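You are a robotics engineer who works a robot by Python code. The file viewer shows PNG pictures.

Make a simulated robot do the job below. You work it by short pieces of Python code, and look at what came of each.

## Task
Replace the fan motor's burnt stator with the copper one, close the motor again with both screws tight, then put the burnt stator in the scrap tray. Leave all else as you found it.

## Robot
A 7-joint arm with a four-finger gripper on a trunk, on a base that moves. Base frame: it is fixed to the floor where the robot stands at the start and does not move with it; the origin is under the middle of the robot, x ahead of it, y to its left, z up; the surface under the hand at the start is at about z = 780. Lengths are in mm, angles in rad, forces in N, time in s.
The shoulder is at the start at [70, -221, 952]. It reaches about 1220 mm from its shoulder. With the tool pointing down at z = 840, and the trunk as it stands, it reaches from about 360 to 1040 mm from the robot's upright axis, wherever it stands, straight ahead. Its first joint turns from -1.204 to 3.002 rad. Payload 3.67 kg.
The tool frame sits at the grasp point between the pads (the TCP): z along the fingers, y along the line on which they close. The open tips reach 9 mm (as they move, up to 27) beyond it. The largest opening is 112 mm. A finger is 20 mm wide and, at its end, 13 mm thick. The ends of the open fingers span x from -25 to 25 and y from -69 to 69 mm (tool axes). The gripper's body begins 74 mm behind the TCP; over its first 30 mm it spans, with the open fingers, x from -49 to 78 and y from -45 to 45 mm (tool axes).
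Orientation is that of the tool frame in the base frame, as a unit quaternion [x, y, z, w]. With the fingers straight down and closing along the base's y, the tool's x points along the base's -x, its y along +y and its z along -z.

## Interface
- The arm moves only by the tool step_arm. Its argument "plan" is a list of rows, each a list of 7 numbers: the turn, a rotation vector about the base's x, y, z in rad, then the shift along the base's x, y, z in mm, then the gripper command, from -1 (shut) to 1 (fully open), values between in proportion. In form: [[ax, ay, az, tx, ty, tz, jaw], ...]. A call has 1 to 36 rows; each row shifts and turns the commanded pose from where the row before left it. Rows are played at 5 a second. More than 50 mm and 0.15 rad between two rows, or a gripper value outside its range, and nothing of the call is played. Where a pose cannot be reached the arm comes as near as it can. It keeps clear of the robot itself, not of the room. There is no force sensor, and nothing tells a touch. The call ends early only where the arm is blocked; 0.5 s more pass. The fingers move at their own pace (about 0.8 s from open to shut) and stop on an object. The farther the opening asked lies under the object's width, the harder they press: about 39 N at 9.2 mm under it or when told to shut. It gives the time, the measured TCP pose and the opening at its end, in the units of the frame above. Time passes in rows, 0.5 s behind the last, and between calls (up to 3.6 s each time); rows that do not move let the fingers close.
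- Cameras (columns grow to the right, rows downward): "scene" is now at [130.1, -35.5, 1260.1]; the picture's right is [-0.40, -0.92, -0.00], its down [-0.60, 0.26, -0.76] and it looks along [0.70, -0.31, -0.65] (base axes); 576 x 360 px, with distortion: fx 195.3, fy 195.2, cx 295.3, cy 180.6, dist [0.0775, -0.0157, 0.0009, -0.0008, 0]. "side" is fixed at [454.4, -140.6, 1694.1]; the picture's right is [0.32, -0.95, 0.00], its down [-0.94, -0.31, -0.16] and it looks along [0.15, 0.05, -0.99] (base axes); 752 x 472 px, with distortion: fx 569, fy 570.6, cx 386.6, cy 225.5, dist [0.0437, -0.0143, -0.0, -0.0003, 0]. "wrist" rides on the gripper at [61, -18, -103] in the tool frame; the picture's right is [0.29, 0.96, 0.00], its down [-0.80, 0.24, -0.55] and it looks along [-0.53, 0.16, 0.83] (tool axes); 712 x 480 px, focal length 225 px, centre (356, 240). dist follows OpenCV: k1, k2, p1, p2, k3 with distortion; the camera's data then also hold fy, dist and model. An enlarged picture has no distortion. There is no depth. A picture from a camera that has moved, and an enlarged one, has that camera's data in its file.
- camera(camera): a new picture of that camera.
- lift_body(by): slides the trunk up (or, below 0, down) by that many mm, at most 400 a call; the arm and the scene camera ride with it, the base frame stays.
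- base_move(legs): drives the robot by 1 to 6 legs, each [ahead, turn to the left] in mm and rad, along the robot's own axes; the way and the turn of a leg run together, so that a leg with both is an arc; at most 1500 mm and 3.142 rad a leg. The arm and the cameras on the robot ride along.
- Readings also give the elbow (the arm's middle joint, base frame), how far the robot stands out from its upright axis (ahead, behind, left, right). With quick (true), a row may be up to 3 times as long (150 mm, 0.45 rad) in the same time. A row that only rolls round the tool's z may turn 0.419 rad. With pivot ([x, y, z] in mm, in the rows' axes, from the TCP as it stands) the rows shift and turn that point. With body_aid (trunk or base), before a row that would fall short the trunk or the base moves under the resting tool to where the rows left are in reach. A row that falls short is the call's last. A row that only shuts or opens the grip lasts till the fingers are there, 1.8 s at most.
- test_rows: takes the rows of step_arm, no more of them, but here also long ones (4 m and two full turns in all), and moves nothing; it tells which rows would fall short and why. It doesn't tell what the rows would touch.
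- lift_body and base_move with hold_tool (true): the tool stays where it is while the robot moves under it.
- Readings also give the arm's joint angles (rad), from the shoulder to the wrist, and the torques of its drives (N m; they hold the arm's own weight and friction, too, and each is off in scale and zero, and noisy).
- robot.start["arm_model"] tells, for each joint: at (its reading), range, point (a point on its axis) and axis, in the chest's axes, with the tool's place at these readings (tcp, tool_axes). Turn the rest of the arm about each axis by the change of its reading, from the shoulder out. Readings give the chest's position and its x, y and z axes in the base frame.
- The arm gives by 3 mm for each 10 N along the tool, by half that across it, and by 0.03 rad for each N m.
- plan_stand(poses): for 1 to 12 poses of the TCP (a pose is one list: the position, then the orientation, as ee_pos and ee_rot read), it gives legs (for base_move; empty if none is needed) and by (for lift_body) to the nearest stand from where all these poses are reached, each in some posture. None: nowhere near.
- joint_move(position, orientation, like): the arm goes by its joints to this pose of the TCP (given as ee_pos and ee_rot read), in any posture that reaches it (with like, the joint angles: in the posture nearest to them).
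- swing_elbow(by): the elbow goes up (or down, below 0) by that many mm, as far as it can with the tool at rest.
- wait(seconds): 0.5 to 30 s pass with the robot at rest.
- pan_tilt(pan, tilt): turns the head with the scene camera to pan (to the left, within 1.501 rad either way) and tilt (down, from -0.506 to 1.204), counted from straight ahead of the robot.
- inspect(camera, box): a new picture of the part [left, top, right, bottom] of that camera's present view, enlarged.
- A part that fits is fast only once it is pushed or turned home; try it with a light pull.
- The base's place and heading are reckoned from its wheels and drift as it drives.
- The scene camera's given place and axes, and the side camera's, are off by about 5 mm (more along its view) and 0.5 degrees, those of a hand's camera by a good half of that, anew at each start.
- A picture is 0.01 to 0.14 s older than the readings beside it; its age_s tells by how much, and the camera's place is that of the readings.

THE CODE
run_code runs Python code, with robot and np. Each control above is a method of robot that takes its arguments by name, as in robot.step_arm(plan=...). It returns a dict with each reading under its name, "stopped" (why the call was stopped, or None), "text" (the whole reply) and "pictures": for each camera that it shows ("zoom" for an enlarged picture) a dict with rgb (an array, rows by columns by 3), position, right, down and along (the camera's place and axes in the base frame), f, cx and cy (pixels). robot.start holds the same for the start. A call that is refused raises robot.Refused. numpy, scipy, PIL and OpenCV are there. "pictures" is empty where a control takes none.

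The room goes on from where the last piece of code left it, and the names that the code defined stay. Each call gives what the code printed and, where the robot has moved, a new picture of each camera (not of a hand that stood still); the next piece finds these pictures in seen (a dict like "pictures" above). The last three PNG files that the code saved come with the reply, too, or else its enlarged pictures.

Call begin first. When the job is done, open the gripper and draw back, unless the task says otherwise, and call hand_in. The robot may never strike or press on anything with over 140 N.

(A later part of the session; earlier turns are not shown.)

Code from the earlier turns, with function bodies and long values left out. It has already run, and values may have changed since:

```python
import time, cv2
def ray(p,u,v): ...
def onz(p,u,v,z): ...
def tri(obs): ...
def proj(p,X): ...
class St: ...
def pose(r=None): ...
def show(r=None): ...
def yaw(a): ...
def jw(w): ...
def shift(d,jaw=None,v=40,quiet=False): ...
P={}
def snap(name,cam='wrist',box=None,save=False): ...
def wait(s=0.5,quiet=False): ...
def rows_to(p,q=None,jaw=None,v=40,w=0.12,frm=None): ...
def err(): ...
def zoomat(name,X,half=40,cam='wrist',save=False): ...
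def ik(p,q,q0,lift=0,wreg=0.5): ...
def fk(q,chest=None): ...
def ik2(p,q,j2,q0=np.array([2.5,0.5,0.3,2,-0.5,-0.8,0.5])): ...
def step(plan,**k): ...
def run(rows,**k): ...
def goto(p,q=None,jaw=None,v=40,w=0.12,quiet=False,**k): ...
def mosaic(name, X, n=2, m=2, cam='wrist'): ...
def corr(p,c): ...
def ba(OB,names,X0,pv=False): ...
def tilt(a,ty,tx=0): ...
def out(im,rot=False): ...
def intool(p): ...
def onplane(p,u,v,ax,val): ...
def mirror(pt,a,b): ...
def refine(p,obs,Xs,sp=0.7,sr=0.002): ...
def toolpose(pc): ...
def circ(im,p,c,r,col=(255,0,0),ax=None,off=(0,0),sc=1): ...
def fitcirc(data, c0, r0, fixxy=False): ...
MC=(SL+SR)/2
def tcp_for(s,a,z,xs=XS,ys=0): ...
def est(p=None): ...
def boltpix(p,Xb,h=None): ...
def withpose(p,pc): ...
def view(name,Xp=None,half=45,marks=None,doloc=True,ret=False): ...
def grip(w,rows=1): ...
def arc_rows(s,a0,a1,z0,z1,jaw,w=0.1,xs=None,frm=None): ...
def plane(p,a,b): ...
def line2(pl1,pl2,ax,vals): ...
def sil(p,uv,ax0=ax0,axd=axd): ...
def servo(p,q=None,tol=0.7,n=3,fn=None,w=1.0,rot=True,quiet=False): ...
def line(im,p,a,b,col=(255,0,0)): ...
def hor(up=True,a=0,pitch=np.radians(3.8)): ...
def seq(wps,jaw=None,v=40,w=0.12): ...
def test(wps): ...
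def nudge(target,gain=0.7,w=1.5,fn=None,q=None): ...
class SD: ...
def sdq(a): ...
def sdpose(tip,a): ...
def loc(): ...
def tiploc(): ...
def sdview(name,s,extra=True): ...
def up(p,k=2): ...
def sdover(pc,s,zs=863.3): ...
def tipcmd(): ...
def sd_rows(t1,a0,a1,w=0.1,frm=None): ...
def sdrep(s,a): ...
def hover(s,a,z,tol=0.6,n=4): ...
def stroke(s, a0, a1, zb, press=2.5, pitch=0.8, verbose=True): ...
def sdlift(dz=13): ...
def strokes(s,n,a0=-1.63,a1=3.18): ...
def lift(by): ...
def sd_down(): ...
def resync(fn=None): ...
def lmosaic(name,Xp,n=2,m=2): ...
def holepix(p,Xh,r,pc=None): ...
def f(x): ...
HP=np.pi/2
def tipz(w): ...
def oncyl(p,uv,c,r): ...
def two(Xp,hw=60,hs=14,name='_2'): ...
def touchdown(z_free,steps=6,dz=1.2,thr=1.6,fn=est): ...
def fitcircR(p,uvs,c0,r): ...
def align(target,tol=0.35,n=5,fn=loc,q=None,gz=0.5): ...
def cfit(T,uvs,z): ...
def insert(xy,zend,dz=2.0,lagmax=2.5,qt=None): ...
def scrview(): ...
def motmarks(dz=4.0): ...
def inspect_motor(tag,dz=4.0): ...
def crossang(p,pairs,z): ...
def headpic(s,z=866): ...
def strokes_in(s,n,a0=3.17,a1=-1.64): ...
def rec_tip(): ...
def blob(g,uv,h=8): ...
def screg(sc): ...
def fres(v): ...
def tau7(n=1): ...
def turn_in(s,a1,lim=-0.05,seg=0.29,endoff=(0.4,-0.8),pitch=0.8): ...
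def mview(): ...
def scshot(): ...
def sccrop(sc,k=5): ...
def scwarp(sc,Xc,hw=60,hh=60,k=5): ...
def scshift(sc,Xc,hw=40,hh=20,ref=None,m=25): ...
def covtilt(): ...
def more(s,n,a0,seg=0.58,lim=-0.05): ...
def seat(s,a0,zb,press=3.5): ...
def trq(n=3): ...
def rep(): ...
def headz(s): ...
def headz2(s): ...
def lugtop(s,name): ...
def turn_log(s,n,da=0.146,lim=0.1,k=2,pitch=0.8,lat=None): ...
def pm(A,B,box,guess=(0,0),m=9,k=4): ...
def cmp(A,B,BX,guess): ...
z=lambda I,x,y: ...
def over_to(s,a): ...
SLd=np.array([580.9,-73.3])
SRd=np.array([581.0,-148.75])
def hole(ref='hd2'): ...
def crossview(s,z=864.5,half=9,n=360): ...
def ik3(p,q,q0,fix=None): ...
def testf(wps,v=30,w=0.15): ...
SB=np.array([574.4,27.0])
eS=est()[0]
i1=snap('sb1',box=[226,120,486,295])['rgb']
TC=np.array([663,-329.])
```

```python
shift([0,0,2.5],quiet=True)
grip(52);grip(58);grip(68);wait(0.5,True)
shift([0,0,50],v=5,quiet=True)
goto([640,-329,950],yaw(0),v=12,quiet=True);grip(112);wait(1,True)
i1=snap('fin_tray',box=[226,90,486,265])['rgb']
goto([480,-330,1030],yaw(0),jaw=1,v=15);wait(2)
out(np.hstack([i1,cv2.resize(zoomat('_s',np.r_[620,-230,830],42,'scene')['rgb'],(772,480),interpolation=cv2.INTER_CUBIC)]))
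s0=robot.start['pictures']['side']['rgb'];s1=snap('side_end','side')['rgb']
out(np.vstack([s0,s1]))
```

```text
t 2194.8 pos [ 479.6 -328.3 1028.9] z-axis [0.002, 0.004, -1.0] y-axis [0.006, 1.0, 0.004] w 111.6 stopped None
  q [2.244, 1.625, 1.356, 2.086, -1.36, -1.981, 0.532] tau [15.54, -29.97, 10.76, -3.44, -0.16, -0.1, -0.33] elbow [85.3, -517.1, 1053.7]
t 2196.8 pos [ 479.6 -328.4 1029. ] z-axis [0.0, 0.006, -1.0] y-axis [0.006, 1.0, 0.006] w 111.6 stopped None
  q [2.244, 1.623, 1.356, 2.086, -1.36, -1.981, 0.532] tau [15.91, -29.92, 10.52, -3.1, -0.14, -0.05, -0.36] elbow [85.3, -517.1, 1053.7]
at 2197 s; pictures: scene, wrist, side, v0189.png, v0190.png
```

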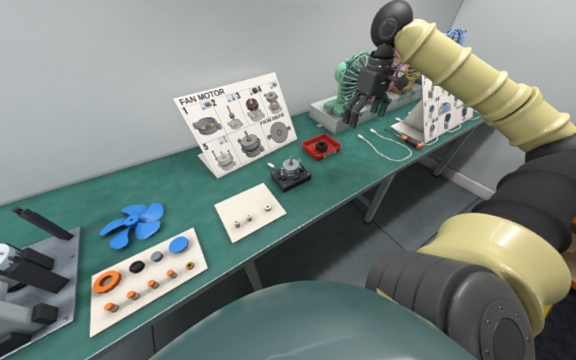

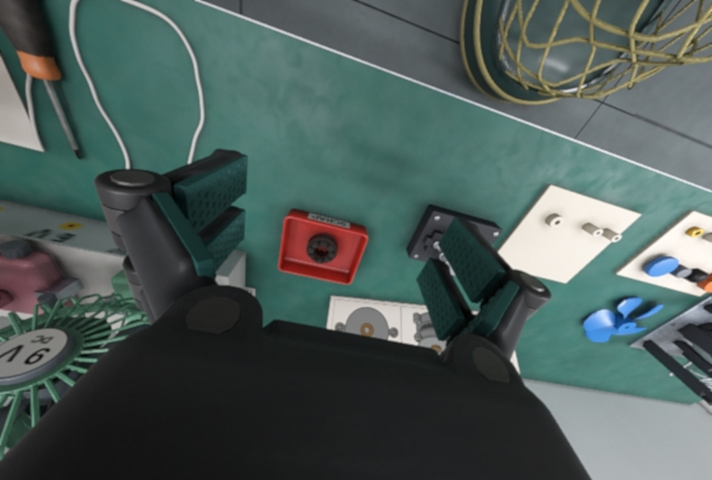

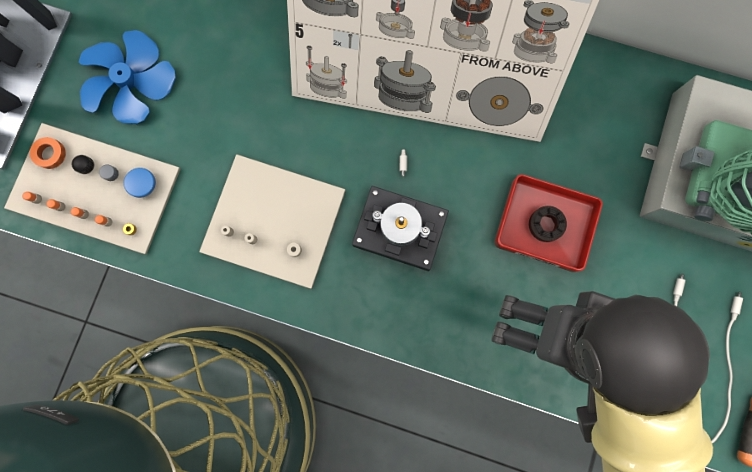

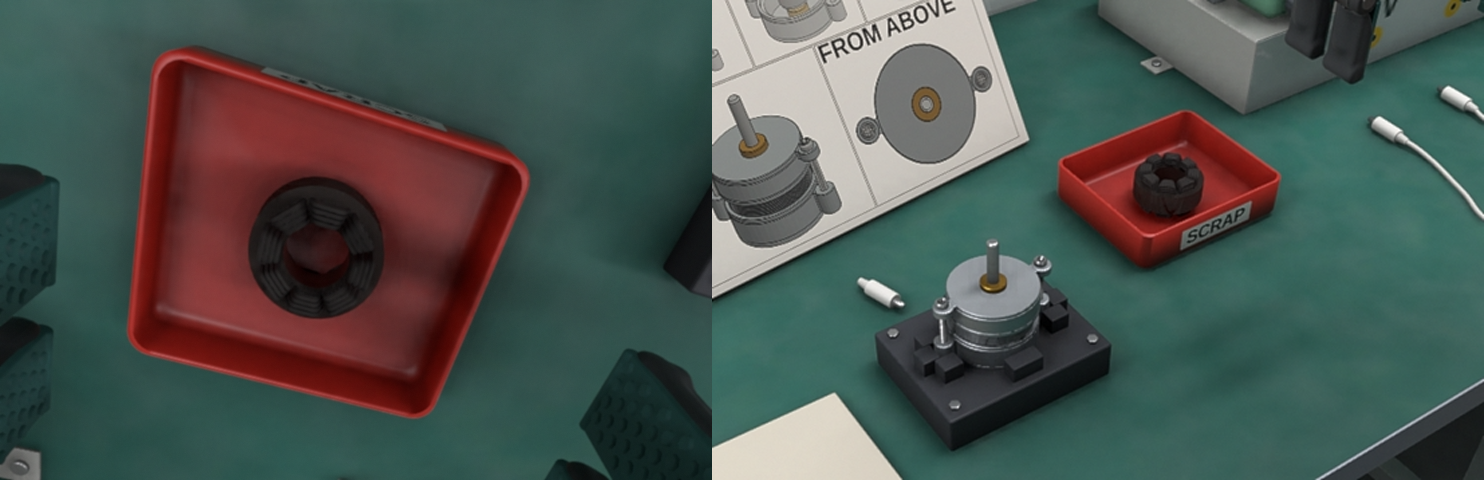

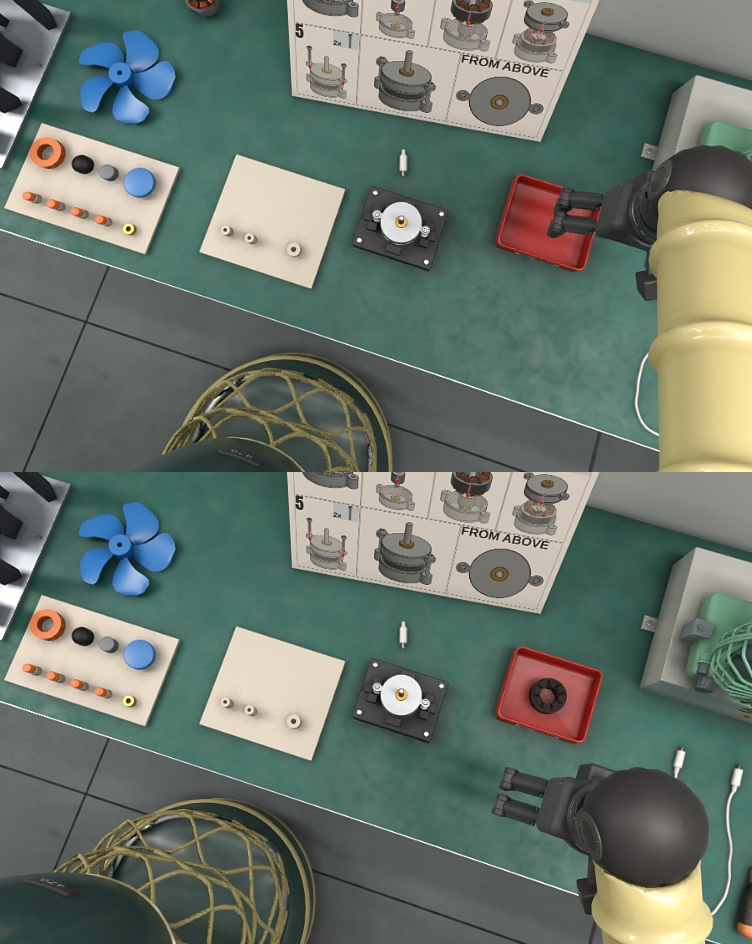

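```python
def rect(pc,s,z=864.3,half=9,n=300):
    g=np.linspace(half,-half,n);Y,Xx=np.meshgrid(g,g)
    Pw=np.stack([s[0]+Xx,s[1]+Y,np.full_like(Xx,z)],-1).reshape(-1,3)
    uv=proj(pc,Pw).T.reshape(n,n,2).astype(np.float32)
    return cv2.remap(pc['rgb'],uv[...,0],uv[...,1],cv2.INTER_CUBIC)
goto([600,-111,950],yaw(0),v=15,quiet=True);wait(1.5,True)
pe=lmosaic('end0',np.r_[MC,850],2,2)
out(np.vstack([np.hstack([rect(P['chk'],SRd),rect(P['fin0'],SRd),rect(pe,SRd)]),np.hstack([rect(P['lt0'],SLd)*0,rect(P['fin0'],SLd),rect(pe,SLd)])]))
goto([480,-260,1030],yaw(0),jaw=1,v=15);wait(1,True)
```

```text
end0 [ 1.47  3.4  -0.75] ABCD 0.27
t 2206.3 pos [ 483.4 -256.4 1028.8] z-axis [-0.002, 0.002, -1.0] y-axis [0.006, 1.0, 0.002] w 111.6 stopped None
  q [2.213, 1.55, 1.365, 2.182, -1.299, -1.918, 0.696] tau [17.73, -26.64, 10.86, -4.3, -0.2, -0.05, -0.4] elbow [113.7, -512.3, 1077.8]
at 2207 s; pictures: scene, wrist, side, v0191.png
```

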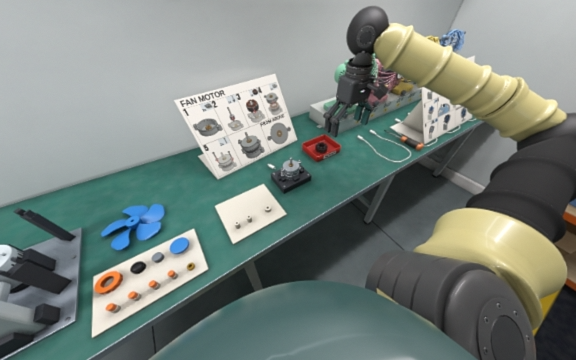

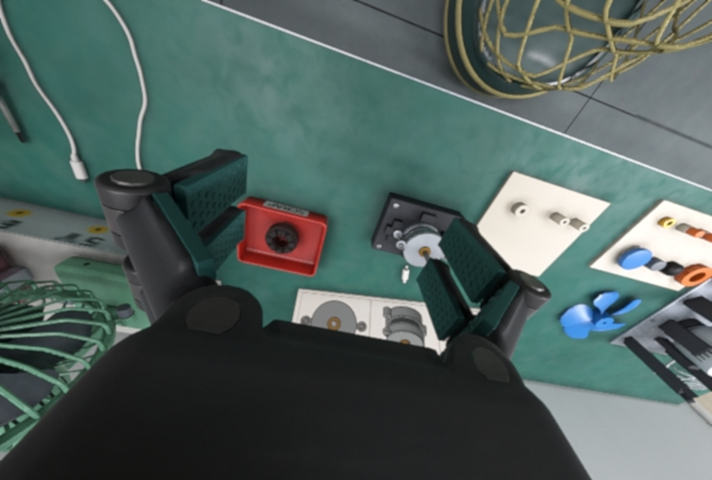

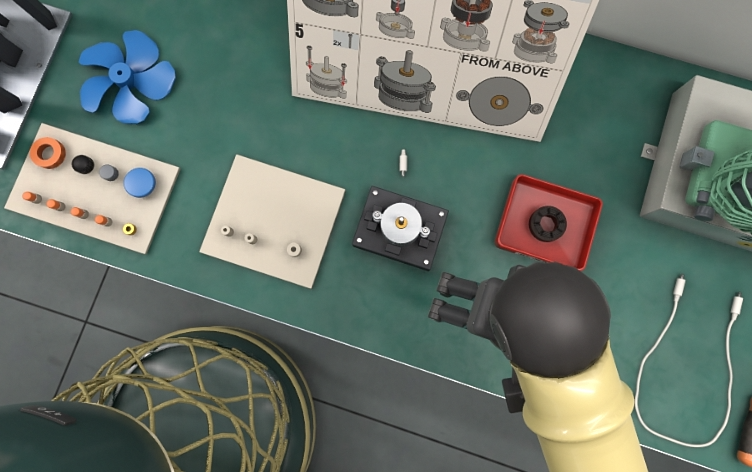

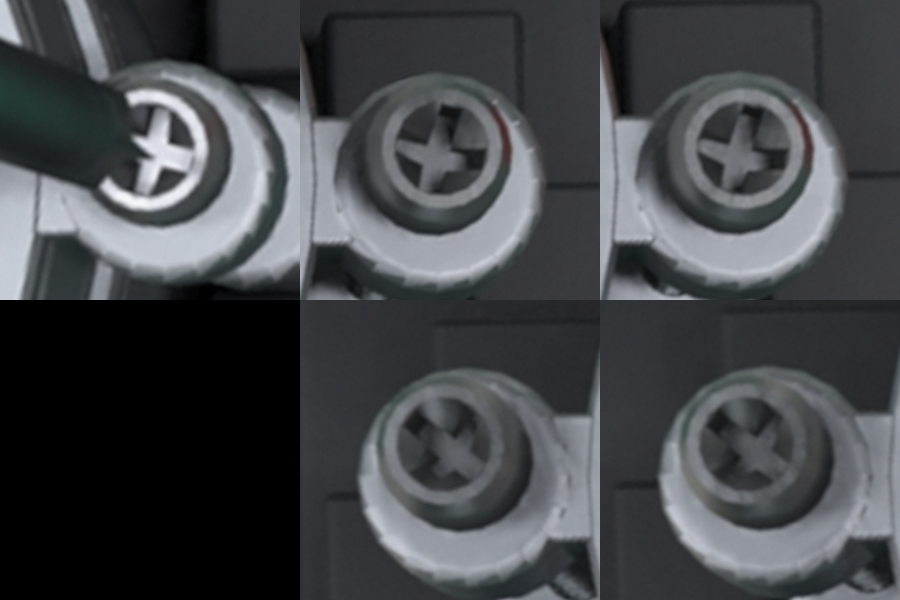

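Request:
hand_in()

```text
Handed in.
```

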